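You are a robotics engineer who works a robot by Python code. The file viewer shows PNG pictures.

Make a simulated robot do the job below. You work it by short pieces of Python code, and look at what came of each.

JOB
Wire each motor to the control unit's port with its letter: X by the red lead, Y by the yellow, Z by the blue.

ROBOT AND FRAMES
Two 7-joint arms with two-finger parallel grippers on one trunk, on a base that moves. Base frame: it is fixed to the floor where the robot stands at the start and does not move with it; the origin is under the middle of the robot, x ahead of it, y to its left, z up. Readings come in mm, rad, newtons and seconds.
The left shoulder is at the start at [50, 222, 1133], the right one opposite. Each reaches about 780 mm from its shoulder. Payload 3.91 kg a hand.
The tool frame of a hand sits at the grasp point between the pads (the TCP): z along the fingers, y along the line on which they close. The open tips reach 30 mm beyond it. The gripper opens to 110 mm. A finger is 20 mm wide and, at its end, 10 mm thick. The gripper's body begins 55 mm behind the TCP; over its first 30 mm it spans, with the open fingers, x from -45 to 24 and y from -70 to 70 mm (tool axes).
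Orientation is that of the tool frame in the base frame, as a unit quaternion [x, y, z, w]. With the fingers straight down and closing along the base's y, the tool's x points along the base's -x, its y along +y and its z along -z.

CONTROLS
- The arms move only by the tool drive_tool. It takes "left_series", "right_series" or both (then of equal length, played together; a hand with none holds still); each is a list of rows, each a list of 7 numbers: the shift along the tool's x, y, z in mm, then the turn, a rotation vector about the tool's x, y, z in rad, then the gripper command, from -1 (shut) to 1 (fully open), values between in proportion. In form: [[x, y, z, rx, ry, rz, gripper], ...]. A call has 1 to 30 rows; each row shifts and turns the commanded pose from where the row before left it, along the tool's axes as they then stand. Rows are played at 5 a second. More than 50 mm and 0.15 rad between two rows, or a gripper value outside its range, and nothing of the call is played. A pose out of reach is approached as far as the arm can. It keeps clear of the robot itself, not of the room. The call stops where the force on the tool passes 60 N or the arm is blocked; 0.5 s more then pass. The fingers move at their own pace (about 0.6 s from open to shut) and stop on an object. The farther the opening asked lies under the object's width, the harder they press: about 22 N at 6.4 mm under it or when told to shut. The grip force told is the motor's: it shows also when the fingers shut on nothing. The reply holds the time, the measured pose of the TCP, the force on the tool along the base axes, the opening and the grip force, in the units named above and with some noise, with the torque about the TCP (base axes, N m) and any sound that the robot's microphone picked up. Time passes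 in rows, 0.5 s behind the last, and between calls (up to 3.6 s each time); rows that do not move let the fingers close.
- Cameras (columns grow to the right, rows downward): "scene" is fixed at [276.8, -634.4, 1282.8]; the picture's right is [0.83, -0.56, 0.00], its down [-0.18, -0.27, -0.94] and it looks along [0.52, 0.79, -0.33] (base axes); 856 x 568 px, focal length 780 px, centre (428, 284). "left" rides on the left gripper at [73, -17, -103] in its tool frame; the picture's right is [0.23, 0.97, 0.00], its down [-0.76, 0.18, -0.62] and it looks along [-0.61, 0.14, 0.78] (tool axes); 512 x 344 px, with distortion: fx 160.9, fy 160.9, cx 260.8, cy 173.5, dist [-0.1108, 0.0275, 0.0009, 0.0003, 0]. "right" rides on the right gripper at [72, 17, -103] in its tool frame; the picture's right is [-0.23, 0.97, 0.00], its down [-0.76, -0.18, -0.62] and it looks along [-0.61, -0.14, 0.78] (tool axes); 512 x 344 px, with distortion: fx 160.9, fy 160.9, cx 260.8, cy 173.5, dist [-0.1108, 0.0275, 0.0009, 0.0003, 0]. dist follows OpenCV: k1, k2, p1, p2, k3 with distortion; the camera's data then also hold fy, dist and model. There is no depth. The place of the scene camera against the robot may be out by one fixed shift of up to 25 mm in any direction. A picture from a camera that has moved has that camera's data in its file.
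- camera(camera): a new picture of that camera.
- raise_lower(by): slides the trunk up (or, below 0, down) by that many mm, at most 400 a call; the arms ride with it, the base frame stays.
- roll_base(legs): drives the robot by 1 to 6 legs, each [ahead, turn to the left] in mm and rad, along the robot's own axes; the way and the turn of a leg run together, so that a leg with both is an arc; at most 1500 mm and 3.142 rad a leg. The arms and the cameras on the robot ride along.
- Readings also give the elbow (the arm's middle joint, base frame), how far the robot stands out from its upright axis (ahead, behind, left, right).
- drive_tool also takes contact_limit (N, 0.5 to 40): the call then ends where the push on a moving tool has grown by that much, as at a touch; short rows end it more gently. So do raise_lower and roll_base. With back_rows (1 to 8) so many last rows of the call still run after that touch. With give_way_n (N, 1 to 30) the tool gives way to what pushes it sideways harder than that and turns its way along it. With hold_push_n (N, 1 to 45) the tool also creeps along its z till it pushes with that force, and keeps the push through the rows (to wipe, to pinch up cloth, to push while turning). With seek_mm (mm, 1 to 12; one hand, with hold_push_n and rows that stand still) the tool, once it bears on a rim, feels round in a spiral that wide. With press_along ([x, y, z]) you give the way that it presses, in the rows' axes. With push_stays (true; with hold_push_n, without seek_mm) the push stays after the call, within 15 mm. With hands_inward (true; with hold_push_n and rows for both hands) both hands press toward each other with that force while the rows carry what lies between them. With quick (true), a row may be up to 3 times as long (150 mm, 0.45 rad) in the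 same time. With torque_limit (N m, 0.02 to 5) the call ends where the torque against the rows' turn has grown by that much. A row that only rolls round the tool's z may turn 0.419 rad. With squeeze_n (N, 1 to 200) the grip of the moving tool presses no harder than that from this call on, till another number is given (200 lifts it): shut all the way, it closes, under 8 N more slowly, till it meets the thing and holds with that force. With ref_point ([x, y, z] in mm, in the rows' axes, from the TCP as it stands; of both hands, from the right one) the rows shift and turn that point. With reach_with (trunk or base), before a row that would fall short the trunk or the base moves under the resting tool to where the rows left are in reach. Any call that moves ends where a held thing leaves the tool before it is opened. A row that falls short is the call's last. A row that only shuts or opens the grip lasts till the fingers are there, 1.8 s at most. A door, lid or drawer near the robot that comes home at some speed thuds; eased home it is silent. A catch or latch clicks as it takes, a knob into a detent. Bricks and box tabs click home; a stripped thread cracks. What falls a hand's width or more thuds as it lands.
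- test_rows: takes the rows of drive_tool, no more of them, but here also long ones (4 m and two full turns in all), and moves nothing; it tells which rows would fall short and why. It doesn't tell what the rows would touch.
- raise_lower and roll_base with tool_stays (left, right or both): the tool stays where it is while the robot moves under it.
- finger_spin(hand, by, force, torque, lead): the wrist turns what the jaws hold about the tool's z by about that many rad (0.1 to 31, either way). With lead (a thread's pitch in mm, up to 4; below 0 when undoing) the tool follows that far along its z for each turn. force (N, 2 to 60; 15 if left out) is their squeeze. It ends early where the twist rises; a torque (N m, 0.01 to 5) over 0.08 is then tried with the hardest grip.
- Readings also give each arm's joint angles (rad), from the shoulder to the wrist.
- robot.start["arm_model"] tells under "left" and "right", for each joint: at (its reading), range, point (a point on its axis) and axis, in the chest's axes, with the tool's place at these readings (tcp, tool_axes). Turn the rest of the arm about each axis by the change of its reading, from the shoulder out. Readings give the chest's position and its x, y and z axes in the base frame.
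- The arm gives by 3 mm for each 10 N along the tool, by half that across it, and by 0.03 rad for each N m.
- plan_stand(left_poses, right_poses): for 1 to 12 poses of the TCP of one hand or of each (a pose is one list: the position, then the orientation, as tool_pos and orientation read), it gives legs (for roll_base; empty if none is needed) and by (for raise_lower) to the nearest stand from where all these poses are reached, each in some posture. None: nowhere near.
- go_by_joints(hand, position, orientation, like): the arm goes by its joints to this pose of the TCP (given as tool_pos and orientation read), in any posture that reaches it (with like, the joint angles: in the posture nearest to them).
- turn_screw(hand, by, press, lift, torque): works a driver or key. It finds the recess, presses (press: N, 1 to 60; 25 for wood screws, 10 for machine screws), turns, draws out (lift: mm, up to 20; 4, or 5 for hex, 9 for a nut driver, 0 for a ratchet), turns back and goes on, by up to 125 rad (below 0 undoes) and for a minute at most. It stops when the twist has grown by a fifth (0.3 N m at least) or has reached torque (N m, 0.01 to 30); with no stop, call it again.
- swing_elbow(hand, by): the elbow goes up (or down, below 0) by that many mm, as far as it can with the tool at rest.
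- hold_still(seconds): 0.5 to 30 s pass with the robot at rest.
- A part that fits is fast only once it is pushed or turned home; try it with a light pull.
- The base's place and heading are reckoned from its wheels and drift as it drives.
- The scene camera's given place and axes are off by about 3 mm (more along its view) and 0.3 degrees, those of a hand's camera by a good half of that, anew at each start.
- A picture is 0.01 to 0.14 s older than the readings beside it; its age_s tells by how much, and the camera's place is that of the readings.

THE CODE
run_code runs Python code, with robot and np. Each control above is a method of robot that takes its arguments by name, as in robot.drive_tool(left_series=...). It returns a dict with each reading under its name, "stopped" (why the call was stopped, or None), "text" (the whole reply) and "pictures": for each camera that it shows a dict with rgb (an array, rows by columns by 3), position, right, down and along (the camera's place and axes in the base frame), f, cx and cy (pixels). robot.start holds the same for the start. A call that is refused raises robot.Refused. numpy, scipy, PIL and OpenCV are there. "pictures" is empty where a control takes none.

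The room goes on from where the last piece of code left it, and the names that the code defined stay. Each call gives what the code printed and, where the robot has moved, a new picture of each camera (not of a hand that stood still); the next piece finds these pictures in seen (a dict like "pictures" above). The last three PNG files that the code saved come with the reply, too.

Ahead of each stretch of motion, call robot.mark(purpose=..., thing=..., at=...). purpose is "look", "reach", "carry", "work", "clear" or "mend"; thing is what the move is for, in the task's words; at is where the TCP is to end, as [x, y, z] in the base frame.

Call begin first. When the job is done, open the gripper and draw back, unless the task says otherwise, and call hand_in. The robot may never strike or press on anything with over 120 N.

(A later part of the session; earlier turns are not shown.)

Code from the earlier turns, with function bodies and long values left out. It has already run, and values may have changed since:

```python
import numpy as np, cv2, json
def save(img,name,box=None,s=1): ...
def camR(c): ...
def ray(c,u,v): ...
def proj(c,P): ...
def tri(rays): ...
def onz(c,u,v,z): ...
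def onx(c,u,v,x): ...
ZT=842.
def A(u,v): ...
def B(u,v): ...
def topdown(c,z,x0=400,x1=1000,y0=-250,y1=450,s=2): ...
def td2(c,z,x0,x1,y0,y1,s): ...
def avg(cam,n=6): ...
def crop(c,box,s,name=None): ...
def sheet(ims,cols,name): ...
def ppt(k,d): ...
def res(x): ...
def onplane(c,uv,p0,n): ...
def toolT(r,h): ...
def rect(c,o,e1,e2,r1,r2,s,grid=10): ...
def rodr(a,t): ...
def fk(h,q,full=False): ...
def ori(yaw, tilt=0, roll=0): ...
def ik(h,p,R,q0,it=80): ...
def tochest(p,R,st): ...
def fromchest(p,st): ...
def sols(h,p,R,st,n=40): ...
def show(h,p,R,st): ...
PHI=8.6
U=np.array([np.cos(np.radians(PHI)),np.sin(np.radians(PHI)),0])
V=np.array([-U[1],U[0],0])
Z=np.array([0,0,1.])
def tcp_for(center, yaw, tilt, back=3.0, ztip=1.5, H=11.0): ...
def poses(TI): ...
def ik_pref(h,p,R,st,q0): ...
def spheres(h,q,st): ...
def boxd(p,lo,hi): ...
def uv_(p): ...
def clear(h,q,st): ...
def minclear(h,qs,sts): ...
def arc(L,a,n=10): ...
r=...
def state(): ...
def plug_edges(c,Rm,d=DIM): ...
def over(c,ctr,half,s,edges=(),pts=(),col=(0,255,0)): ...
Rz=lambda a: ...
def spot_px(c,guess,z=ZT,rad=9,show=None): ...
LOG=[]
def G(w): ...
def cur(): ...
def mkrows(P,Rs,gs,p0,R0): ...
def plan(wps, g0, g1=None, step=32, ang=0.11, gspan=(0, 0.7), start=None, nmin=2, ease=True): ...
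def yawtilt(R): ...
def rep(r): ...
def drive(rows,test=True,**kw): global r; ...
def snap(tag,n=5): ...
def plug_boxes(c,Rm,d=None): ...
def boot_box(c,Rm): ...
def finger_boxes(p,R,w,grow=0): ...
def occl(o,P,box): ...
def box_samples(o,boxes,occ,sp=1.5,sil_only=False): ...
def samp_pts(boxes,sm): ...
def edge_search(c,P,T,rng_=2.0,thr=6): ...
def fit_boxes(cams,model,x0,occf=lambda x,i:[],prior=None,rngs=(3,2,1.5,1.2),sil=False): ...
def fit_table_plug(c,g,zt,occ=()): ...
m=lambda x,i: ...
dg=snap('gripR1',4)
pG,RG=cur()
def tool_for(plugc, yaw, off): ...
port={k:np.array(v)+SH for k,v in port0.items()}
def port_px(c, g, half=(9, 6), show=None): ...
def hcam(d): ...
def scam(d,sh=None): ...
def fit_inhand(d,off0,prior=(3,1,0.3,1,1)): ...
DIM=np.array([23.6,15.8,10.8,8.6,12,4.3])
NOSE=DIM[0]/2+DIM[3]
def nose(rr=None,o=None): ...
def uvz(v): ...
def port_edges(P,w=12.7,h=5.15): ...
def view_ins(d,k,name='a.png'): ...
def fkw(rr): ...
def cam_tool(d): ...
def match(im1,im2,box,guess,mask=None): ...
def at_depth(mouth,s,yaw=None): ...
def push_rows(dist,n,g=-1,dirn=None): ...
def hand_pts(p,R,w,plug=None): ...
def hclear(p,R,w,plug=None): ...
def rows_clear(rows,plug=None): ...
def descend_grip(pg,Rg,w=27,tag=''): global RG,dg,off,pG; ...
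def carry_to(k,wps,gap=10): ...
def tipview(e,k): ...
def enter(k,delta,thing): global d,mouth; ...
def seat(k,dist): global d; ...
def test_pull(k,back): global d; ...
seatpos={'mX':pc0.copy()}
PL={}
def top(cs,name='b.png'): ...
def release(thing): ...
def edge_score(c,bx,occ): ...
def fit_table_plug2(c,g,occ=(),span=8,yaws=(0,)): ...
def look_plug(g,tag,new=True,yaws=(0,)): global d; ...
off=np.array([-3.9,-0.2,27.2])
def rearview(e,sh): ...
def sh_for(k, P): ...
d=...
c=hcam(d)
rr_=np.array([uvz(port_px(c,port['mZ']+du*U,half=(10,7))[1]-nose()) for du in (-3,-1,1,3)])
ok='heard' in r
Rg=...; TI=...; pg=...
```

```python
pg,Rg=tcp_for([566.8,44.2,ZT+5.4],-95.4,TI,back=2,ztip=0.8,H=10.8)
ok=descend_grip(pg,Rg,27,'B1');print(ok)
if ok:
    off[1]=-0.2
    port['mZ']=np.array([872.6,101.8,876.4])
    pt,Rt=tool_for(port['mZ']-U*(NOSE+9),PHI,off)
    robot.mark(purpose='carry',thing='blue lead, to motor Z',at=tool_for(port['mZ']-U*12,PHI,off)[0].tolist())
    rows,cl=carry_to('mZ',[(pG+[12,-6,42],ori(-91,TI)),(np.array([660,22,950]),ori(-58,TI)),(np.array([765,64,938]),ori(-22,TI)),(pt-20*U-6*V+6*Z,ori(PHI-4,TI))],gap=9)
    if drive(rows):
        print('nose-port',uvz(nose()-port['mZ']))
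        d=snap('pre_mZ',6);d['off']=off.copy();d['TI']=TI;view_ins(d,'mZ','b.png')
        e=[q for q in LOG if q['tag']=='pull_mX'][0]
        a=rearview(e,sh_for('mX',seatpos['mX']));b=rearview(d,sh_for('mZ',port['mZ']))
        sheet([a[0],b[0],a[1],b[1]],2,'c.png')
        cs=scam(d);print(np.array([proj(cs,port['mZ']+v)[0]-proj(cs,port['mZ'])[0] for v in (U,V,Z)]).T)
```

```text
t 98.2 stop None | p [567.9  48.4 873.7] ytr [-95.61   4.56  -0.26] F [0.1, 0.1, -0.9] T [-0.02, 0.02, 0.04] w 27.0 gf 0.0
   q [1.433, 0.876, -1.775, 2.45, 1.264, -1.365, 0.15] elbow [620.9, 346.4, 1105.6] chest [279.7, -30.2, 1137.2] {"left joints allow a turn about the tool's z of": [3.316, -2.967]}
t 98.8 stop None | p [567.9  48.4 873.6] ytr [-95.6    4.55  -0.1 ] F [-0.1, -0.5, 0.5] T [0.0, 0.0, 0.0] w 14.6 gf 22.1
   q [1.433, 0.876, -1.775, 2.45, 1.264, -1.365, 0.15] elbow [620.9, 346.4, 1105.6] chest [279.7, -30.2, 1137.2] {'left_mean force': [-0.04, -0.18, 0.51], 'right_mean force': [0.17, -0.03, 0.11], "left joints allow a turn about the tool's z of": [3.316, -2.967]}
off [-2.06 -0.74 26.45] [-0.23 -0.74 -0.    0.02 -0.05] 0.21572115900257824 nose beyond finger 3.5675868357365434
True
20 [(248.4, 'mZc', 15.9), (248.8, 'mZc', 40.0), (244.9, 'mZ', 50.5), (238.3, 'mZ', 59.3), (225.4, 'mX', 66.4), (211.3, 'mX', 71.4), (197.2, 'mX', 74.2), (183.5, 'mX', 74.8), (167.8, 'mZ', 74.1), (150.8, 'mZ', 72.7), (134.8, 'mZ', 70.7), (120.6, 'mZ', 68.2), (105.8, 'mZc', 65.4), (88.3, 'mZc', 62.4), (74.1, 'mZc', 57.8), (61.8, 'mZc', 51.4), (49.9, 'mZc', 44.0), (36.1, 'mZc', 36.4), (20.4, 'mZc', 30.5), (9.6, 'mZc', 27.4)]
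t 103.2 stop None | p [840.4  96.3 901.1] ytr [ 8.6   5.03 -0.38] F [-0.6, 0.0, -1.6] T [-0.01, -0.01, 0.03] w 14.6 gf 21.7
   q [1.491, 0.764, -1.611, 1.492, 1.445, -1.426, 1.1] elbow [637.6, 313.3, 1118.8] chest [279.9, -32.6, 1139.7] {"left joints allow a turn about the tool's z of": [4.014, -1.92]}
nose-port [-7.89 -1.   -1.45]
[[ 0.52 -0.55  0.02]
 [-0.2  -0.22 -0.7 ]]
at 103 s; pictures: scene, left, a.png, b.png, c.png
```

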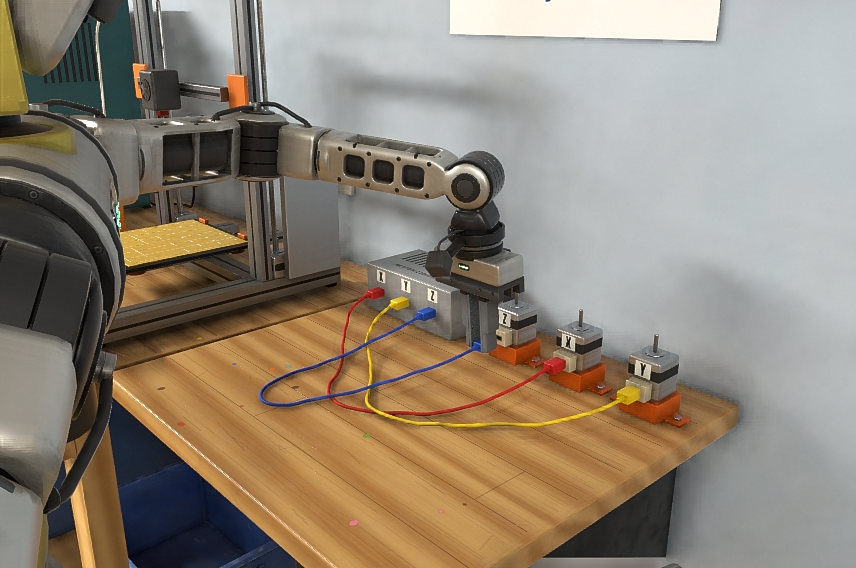

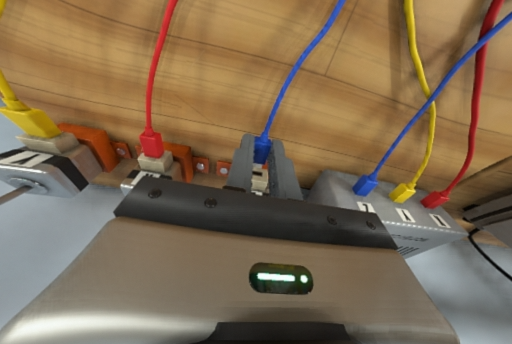

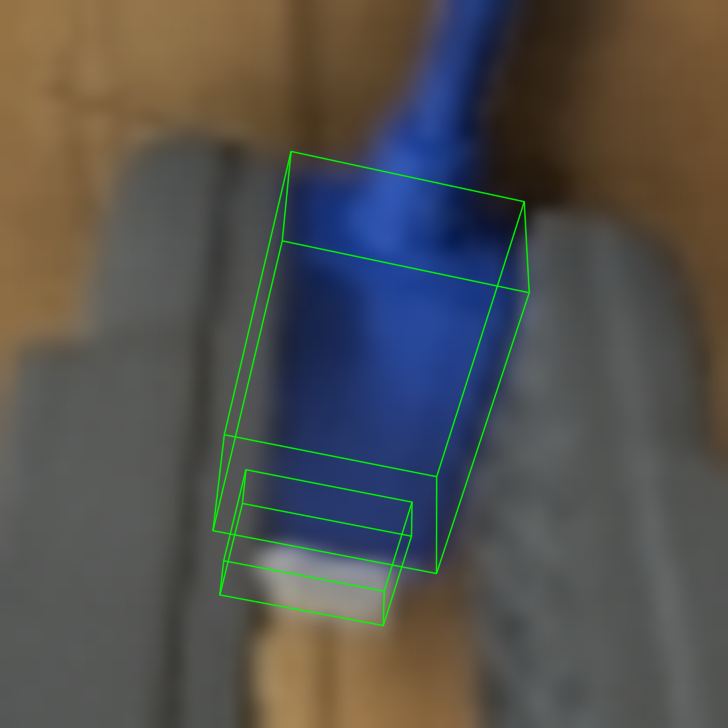

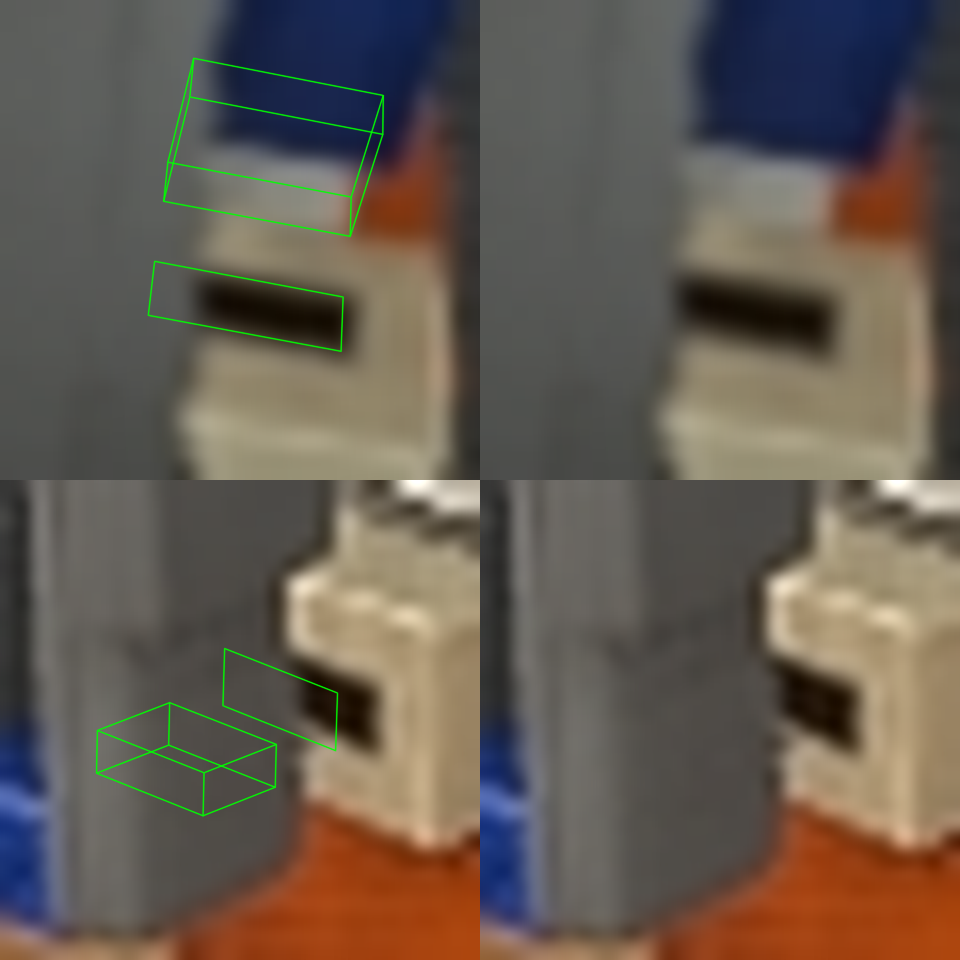

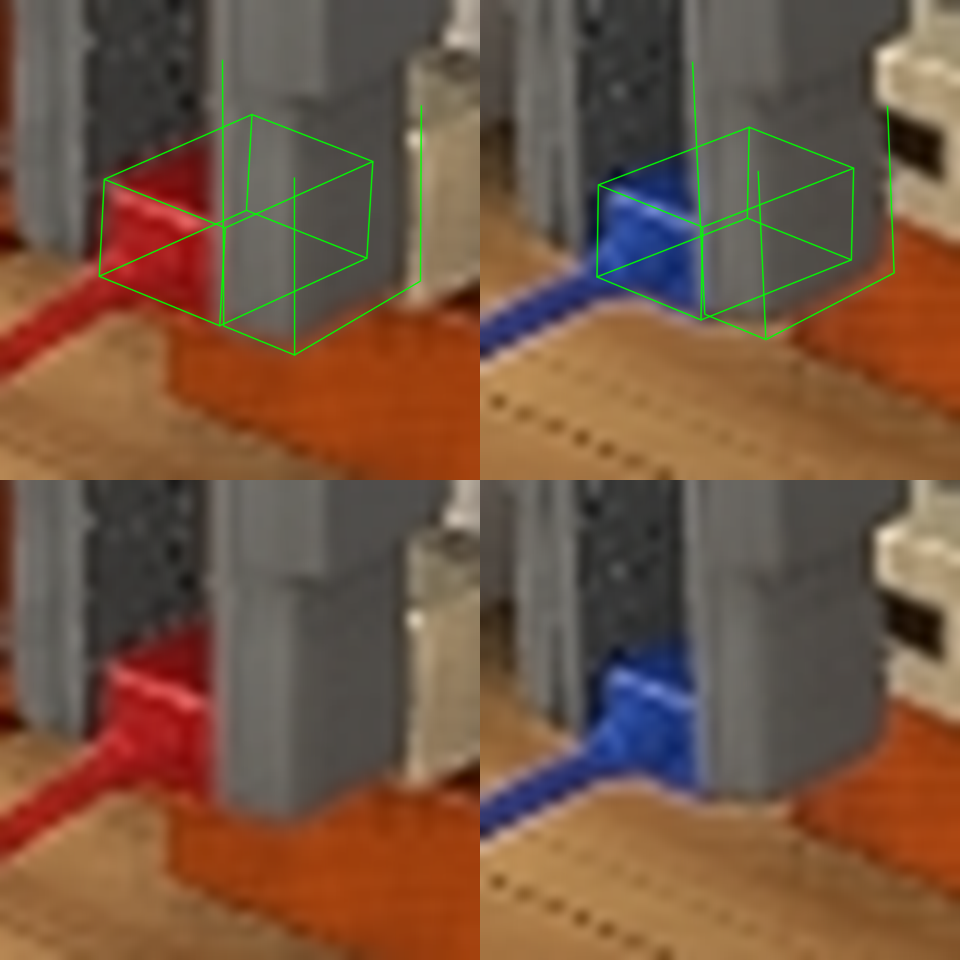

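```python
dep=enter('mZ',(8.6,2.0,1.0),'blue lead, plug into motor Z')
view_ins(d,'mZ','b.png')
e=[q for q in LOG if q['tag']=='ins2_mX'][0];e0=[q for q in LOG if q['tag']=='ins_mX'][0]
sheet([crop(q['L'],(245,150,275,180),16) for q in (e0,e,d)],3,'a.png')
```

```text
t 105.3 stop stopped in row 8 (left hand): the force on the tool changed by as much as was asked; the commanded pose now lies on the row's line, as far along as the tool got | p [850.3  99.6 902.7] ytr [8.27 4.95 0.1 ] F [1.1, 0.6, 0.3] T [0.03, -0.05, -0.02] w 14.6 gf 22.3
   q [1.499, 0.745, -1.625, 1.438, 1.454, -1.421, 1.061] elbow [642.3, 308.9, 1124.8] chest [281.0, -30.9, 1142.8] {"left joints allow a turn about the tool's z of": [4.014, -1.92], 'stopped in row 8 (left hand)': "the force on the tool changed by as much as was asked; the commanded pose now lies on the row's line, as far along as the tool got"}
nose-mouth [ 1.64 -0.14  0.56]
at 105 s; pictures: scene, left, b.png, a.png
```

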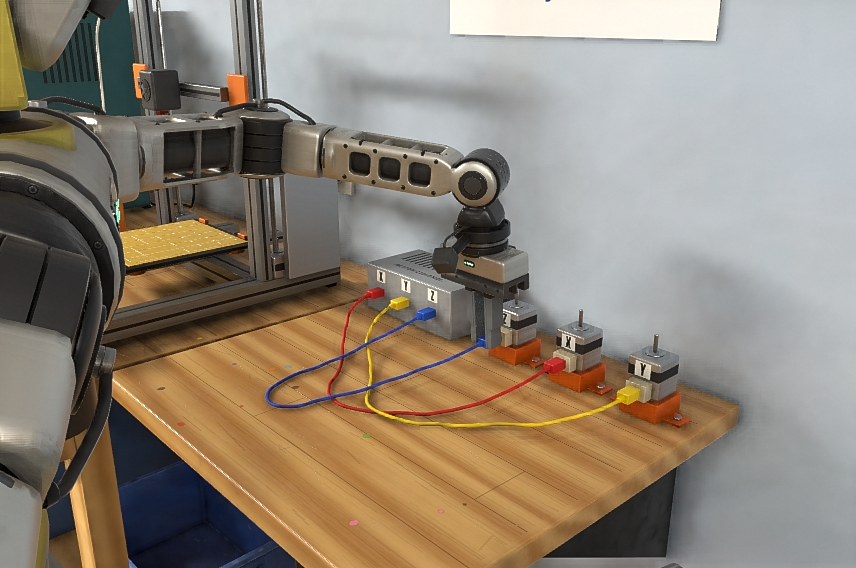

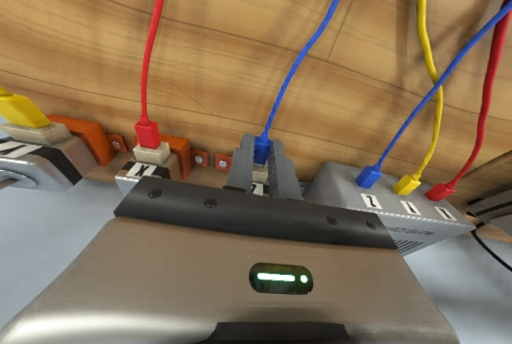

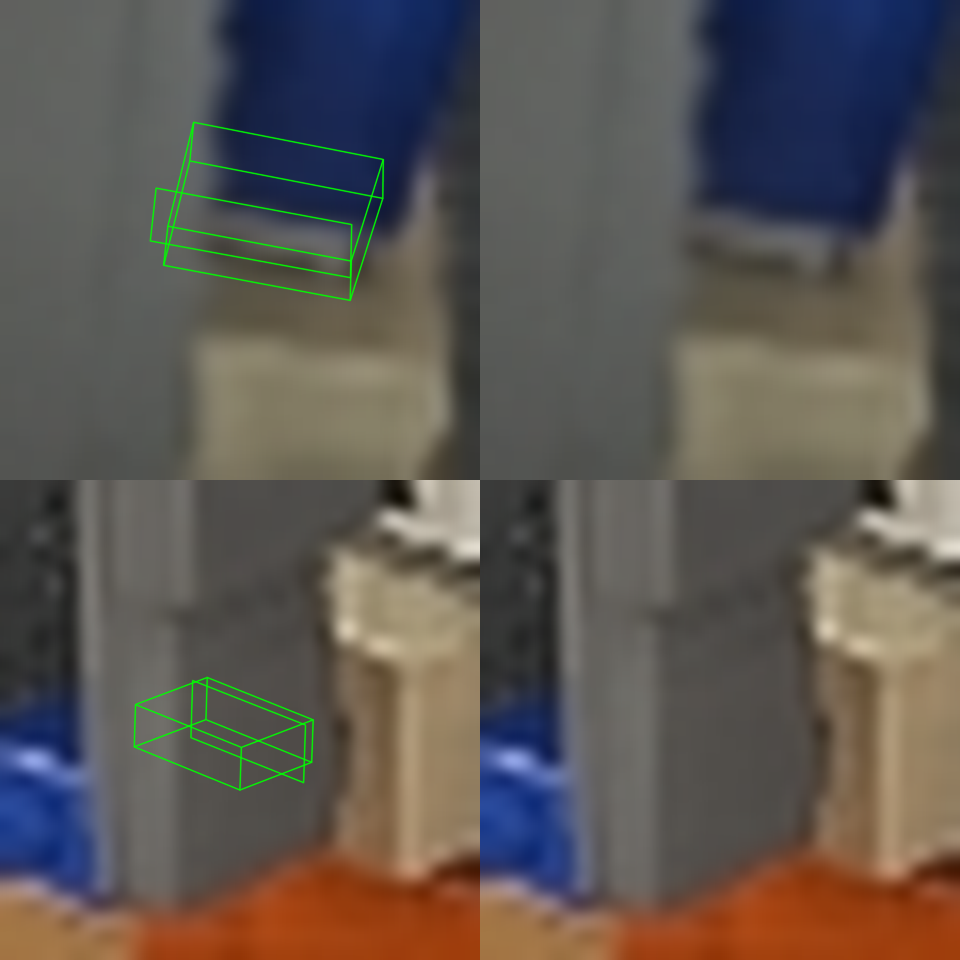

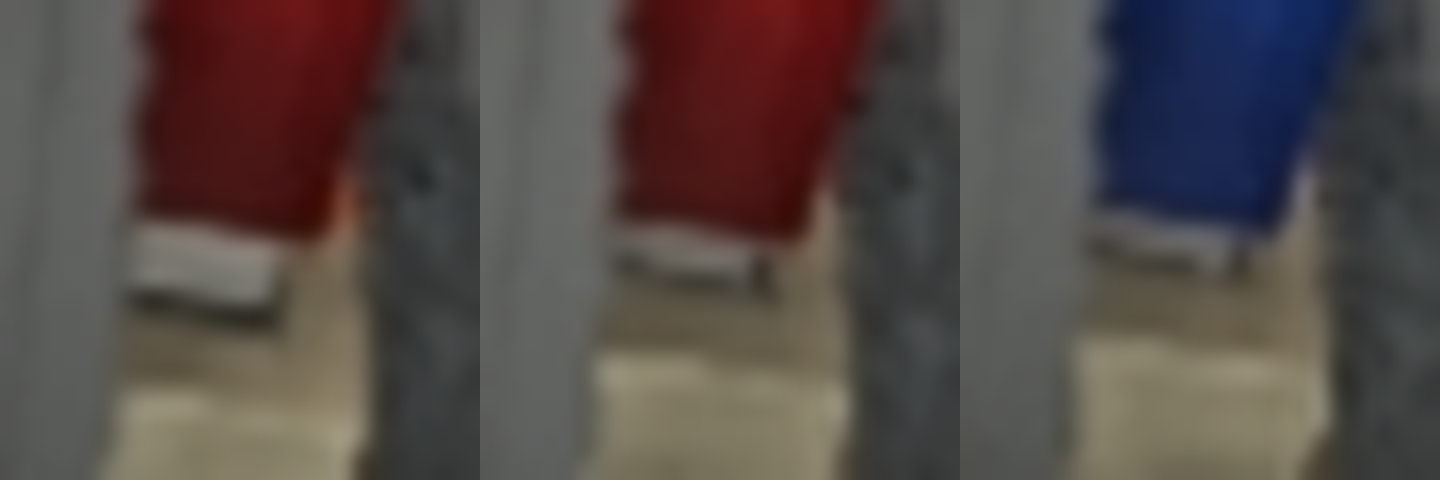

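```python
seat('mZ',11.0);ok='heard' in r
if ok:
    F,mv=test_pull('blue plug in motor Z',7.5);d['tag']='pull_mZ'
    seatpos['mZ']=cur()[0]+cur()[1].apply(off)+U*DIM[0]/2;print(seatpos)
    if F>1 and mv[0]>-2:
        end=np.array([735,95,1030.])
        robot.mark(purpose='clear',thing='blue lead, plug in motor Z',at=end.tolist())
        drive([[0,0,0,0,0,0,G(30)]],test=False)
        p,R=cur()
        rows=plan([(p+[-14,-2,32],R),(end,ori(PHI,8))],G(30),1,step=32,gspan=(0.35,0.95))
        cl=rows_clear(rows);print(len(rows),cl)
        if min(c[0] for c in cl[1:])>8 and drive(rows):
            d=snap('end',6)
            crop(d['S'],(340,240,700,440),4,'a.png');crop(d['L'],(60,100,460,230),3.6,'b.png')
```

```text
t 106.7 stop None | p [856.5  99.9 903. ] ytr [8.39 3.93 0.29] F [-10.8, -0.5, 1.3] T [-0.01, 0.27, 0.08] w 14.6 gf 22.4
   q [1.496, 0.723, -1.618, 1.379, 1.471, -1.433, 1.025] elbow [644.3, 301.8, 1121.7] chest [279.6, -31.3, 1143.0] {"left joints allow a turn about the tool's z of": [4.014, -1.92], 'heard': 'snap'}
nose-mouth [ 7.35 -0.63  0.43]
t 107.6 stop None | p [854.8 100.9 904. ] ytr [8.5  5.18 0.07] F [3.3, 1.2, -0.5] T [0.03, -0.08, 0.02] w 14.6 gf 22.3
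   q [1.496, 0.737, -1.618, 1.414, 1.45, -1.422, 1.051] elbow [645.7, 307.9, 1125.8] chest [281.3, -31.6, 1142.5] {"left joints allow a turn about the tool's z of": [4.014, -1.92]}
pull N 3.4423384695875705 moved [-0.96  1.19  1.54]
{'mX': array([887.26,  -0.83, 875.7 ]), 'bY': array([843.17, 285.63, 876.72]), 'mY': array([ 902.04, -104.67,  876.22]), 'bZ': array([853.6 , 227.44, 877.11]), 'mZ': array([870.88, 103.16, 877.84])}
t 108.1 stop None | p [852.7  99.2 902.1] ytr [8.51 5.19 0.19] F [0.7, 0.7, 0.2] T [0.01, -0.01, 0.03] w 30.1 gf 0.1
   q [1.496, 0.738, -1.62, 1.422, 1.449, -1.422, 1.058] elbow [641.1, 309.1, 1125.0] chest [280.2, -31.0, 1140.9] {'left_mean force': [1.65, 0.51, -0.3], 'right_mean force': [-0.24, 0.07, -0.1], "left joints allow a turn about the tool's z of": [4.014, -1.92]}
7 [(14.4, 'mZc', 45.3), (37.4, 'mZ', 71.2), (59.8, 'mZ', 94.8), (88.3, 'mZ', 116.8), (118.4, 'unit', 136.6), (141.7, 'unit', 150.6), (154.6, 'unit', 156.9)]
t 110.0 stop None | p [ 734.9   96.6 1032.6] ytr [ 8.49  7.69 -0.23] F [-0.5, -0.2, -0.1] T [0.0, 0.03, -0.02] w 107.5 gf 0.0
   q [1.735, 0.935, -1.477, 1.979, 1.62, -1.714, 1.403] elbow [608.0, 357.8, 1170.0] chest [280.6, -30.9, 1136.0] {"left joints allow a turn about the tool's z of": [4.363, -1.571]}
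at 110 s; pictures: scene, left, a.png, b.png
```

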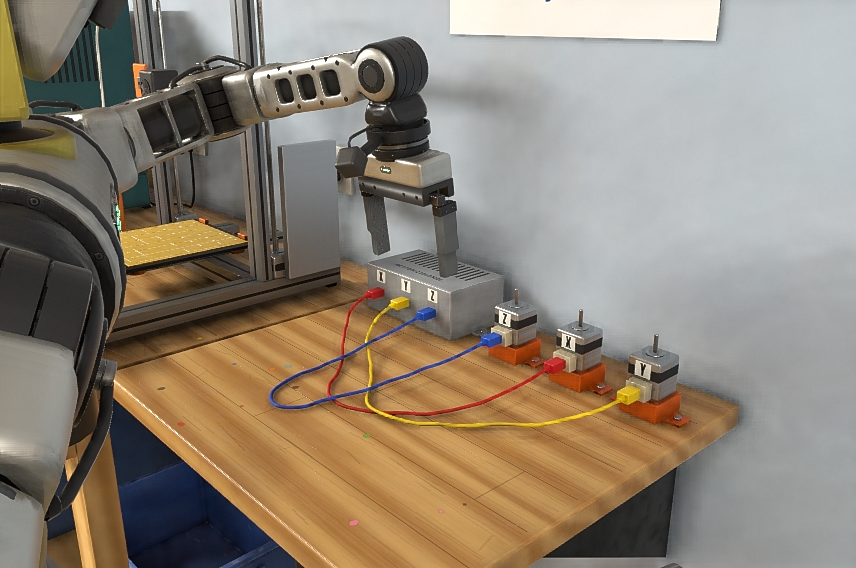

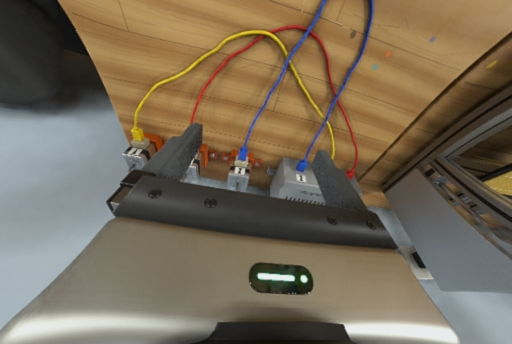

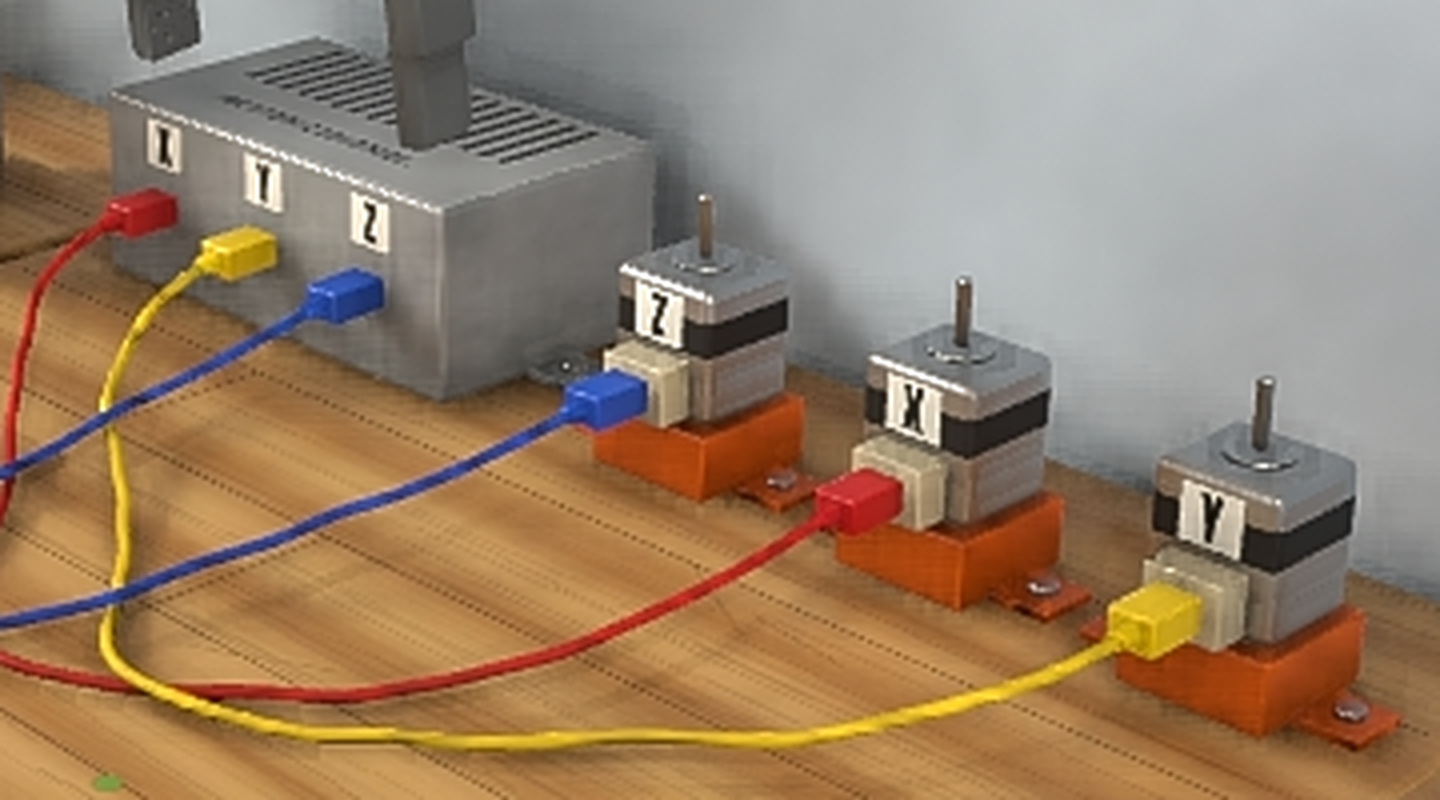

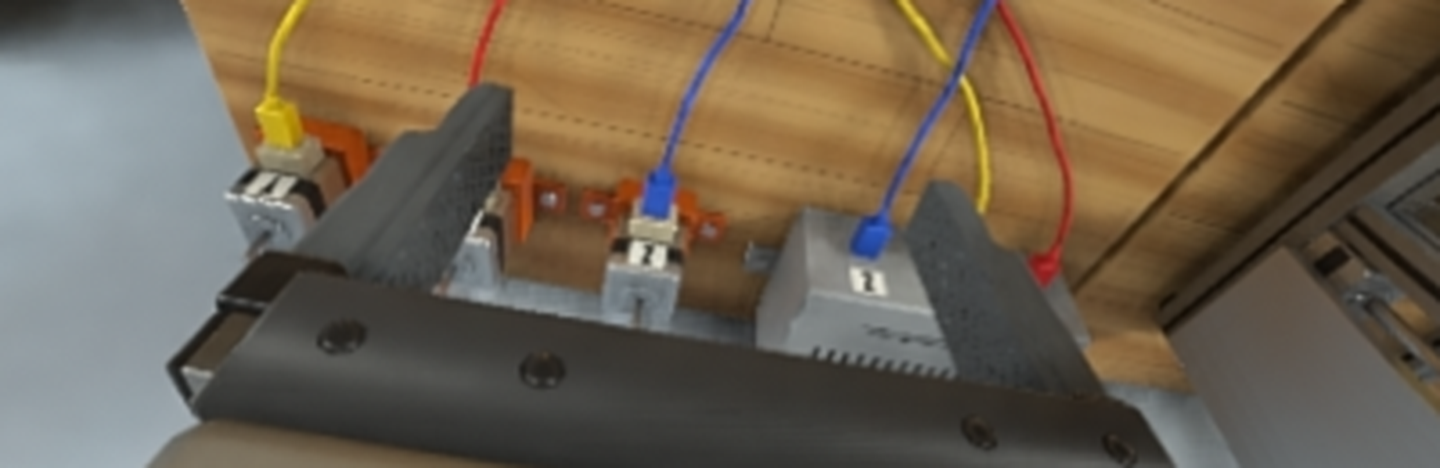

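```python
d=snap('final',8);ims=[]
for k in ('bX','bY','bZ','mZ','mX','mY'):
    cs=scam(d,sh_for(k,port[k]));B=Rz(PHI)
    ctr=lambda x:port[k]-U*(DIM[0]/2+x[0])+Z*x[1]
    x,e=fit_boxes([cs],lambda x,i:plug_boxes(ctr(x),B)[:1],[0,0],lambda x,i:[boot_box(ctr(x),B)],sil=True,rngs=(2,1.5,1.2))
    print(k,'gap mm %.1f  dz %.1f'%tuple(x),round(e,2))
    ims.append(over(cs,ctr([0,0]),20,12,plug_edges(ctr([0,0]),B)[:12]))
sheet(ims,3,'a.png')
h=[q for q in LOG if q['tag']=='home_mZ'][0];q_=[q for q in LOG if q['tag']=='pull_mZ'][0]
sheet([crop(e['L'],(245,145,275,180),16) for e in (h,q_)],2,'b.png')
```

```text
bX gap mm 0.4  dz -0.0 0.29
bY gap mm 0.7  dz 0.0 0.23
bZ gap mm 0.1  dz -0.5 0.23
mZ gap mm 0.4  dz 0.2 0.29
mX gap mm -0.1  dz -0.1 0.21
mY gap mm 0.6  dz 0.1 0.26
at 110 s; pictures: a.png, b.png
```

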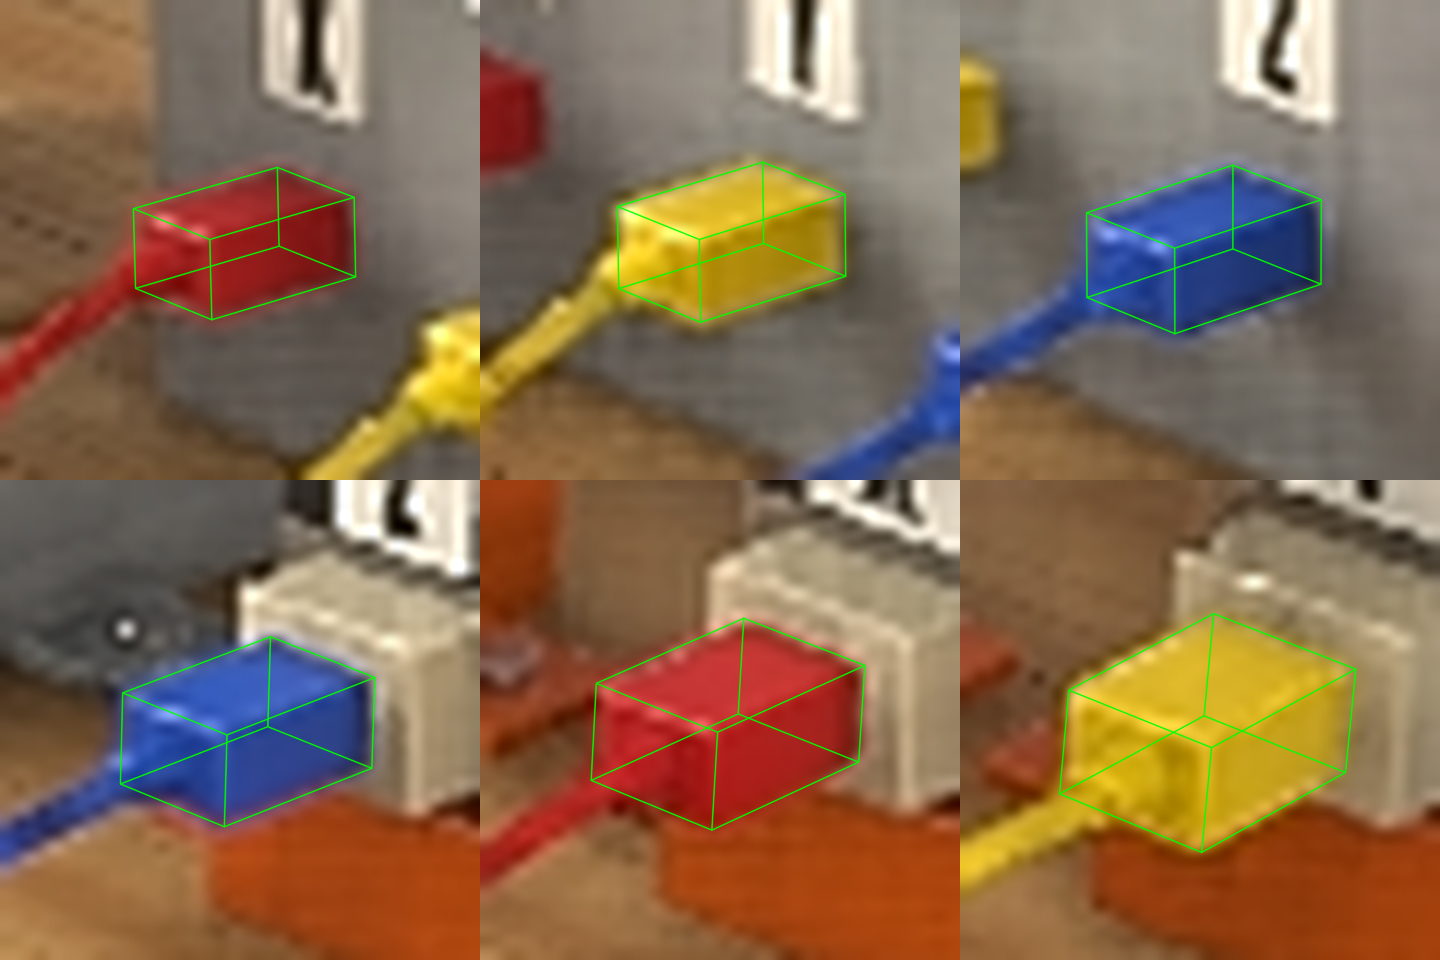

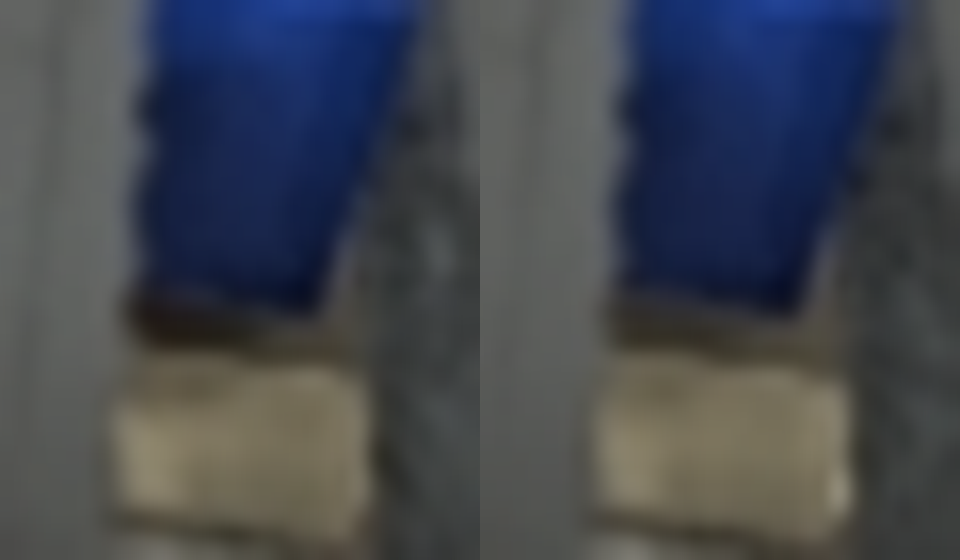

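Request:
hand_in()

```text
Handed in.
```

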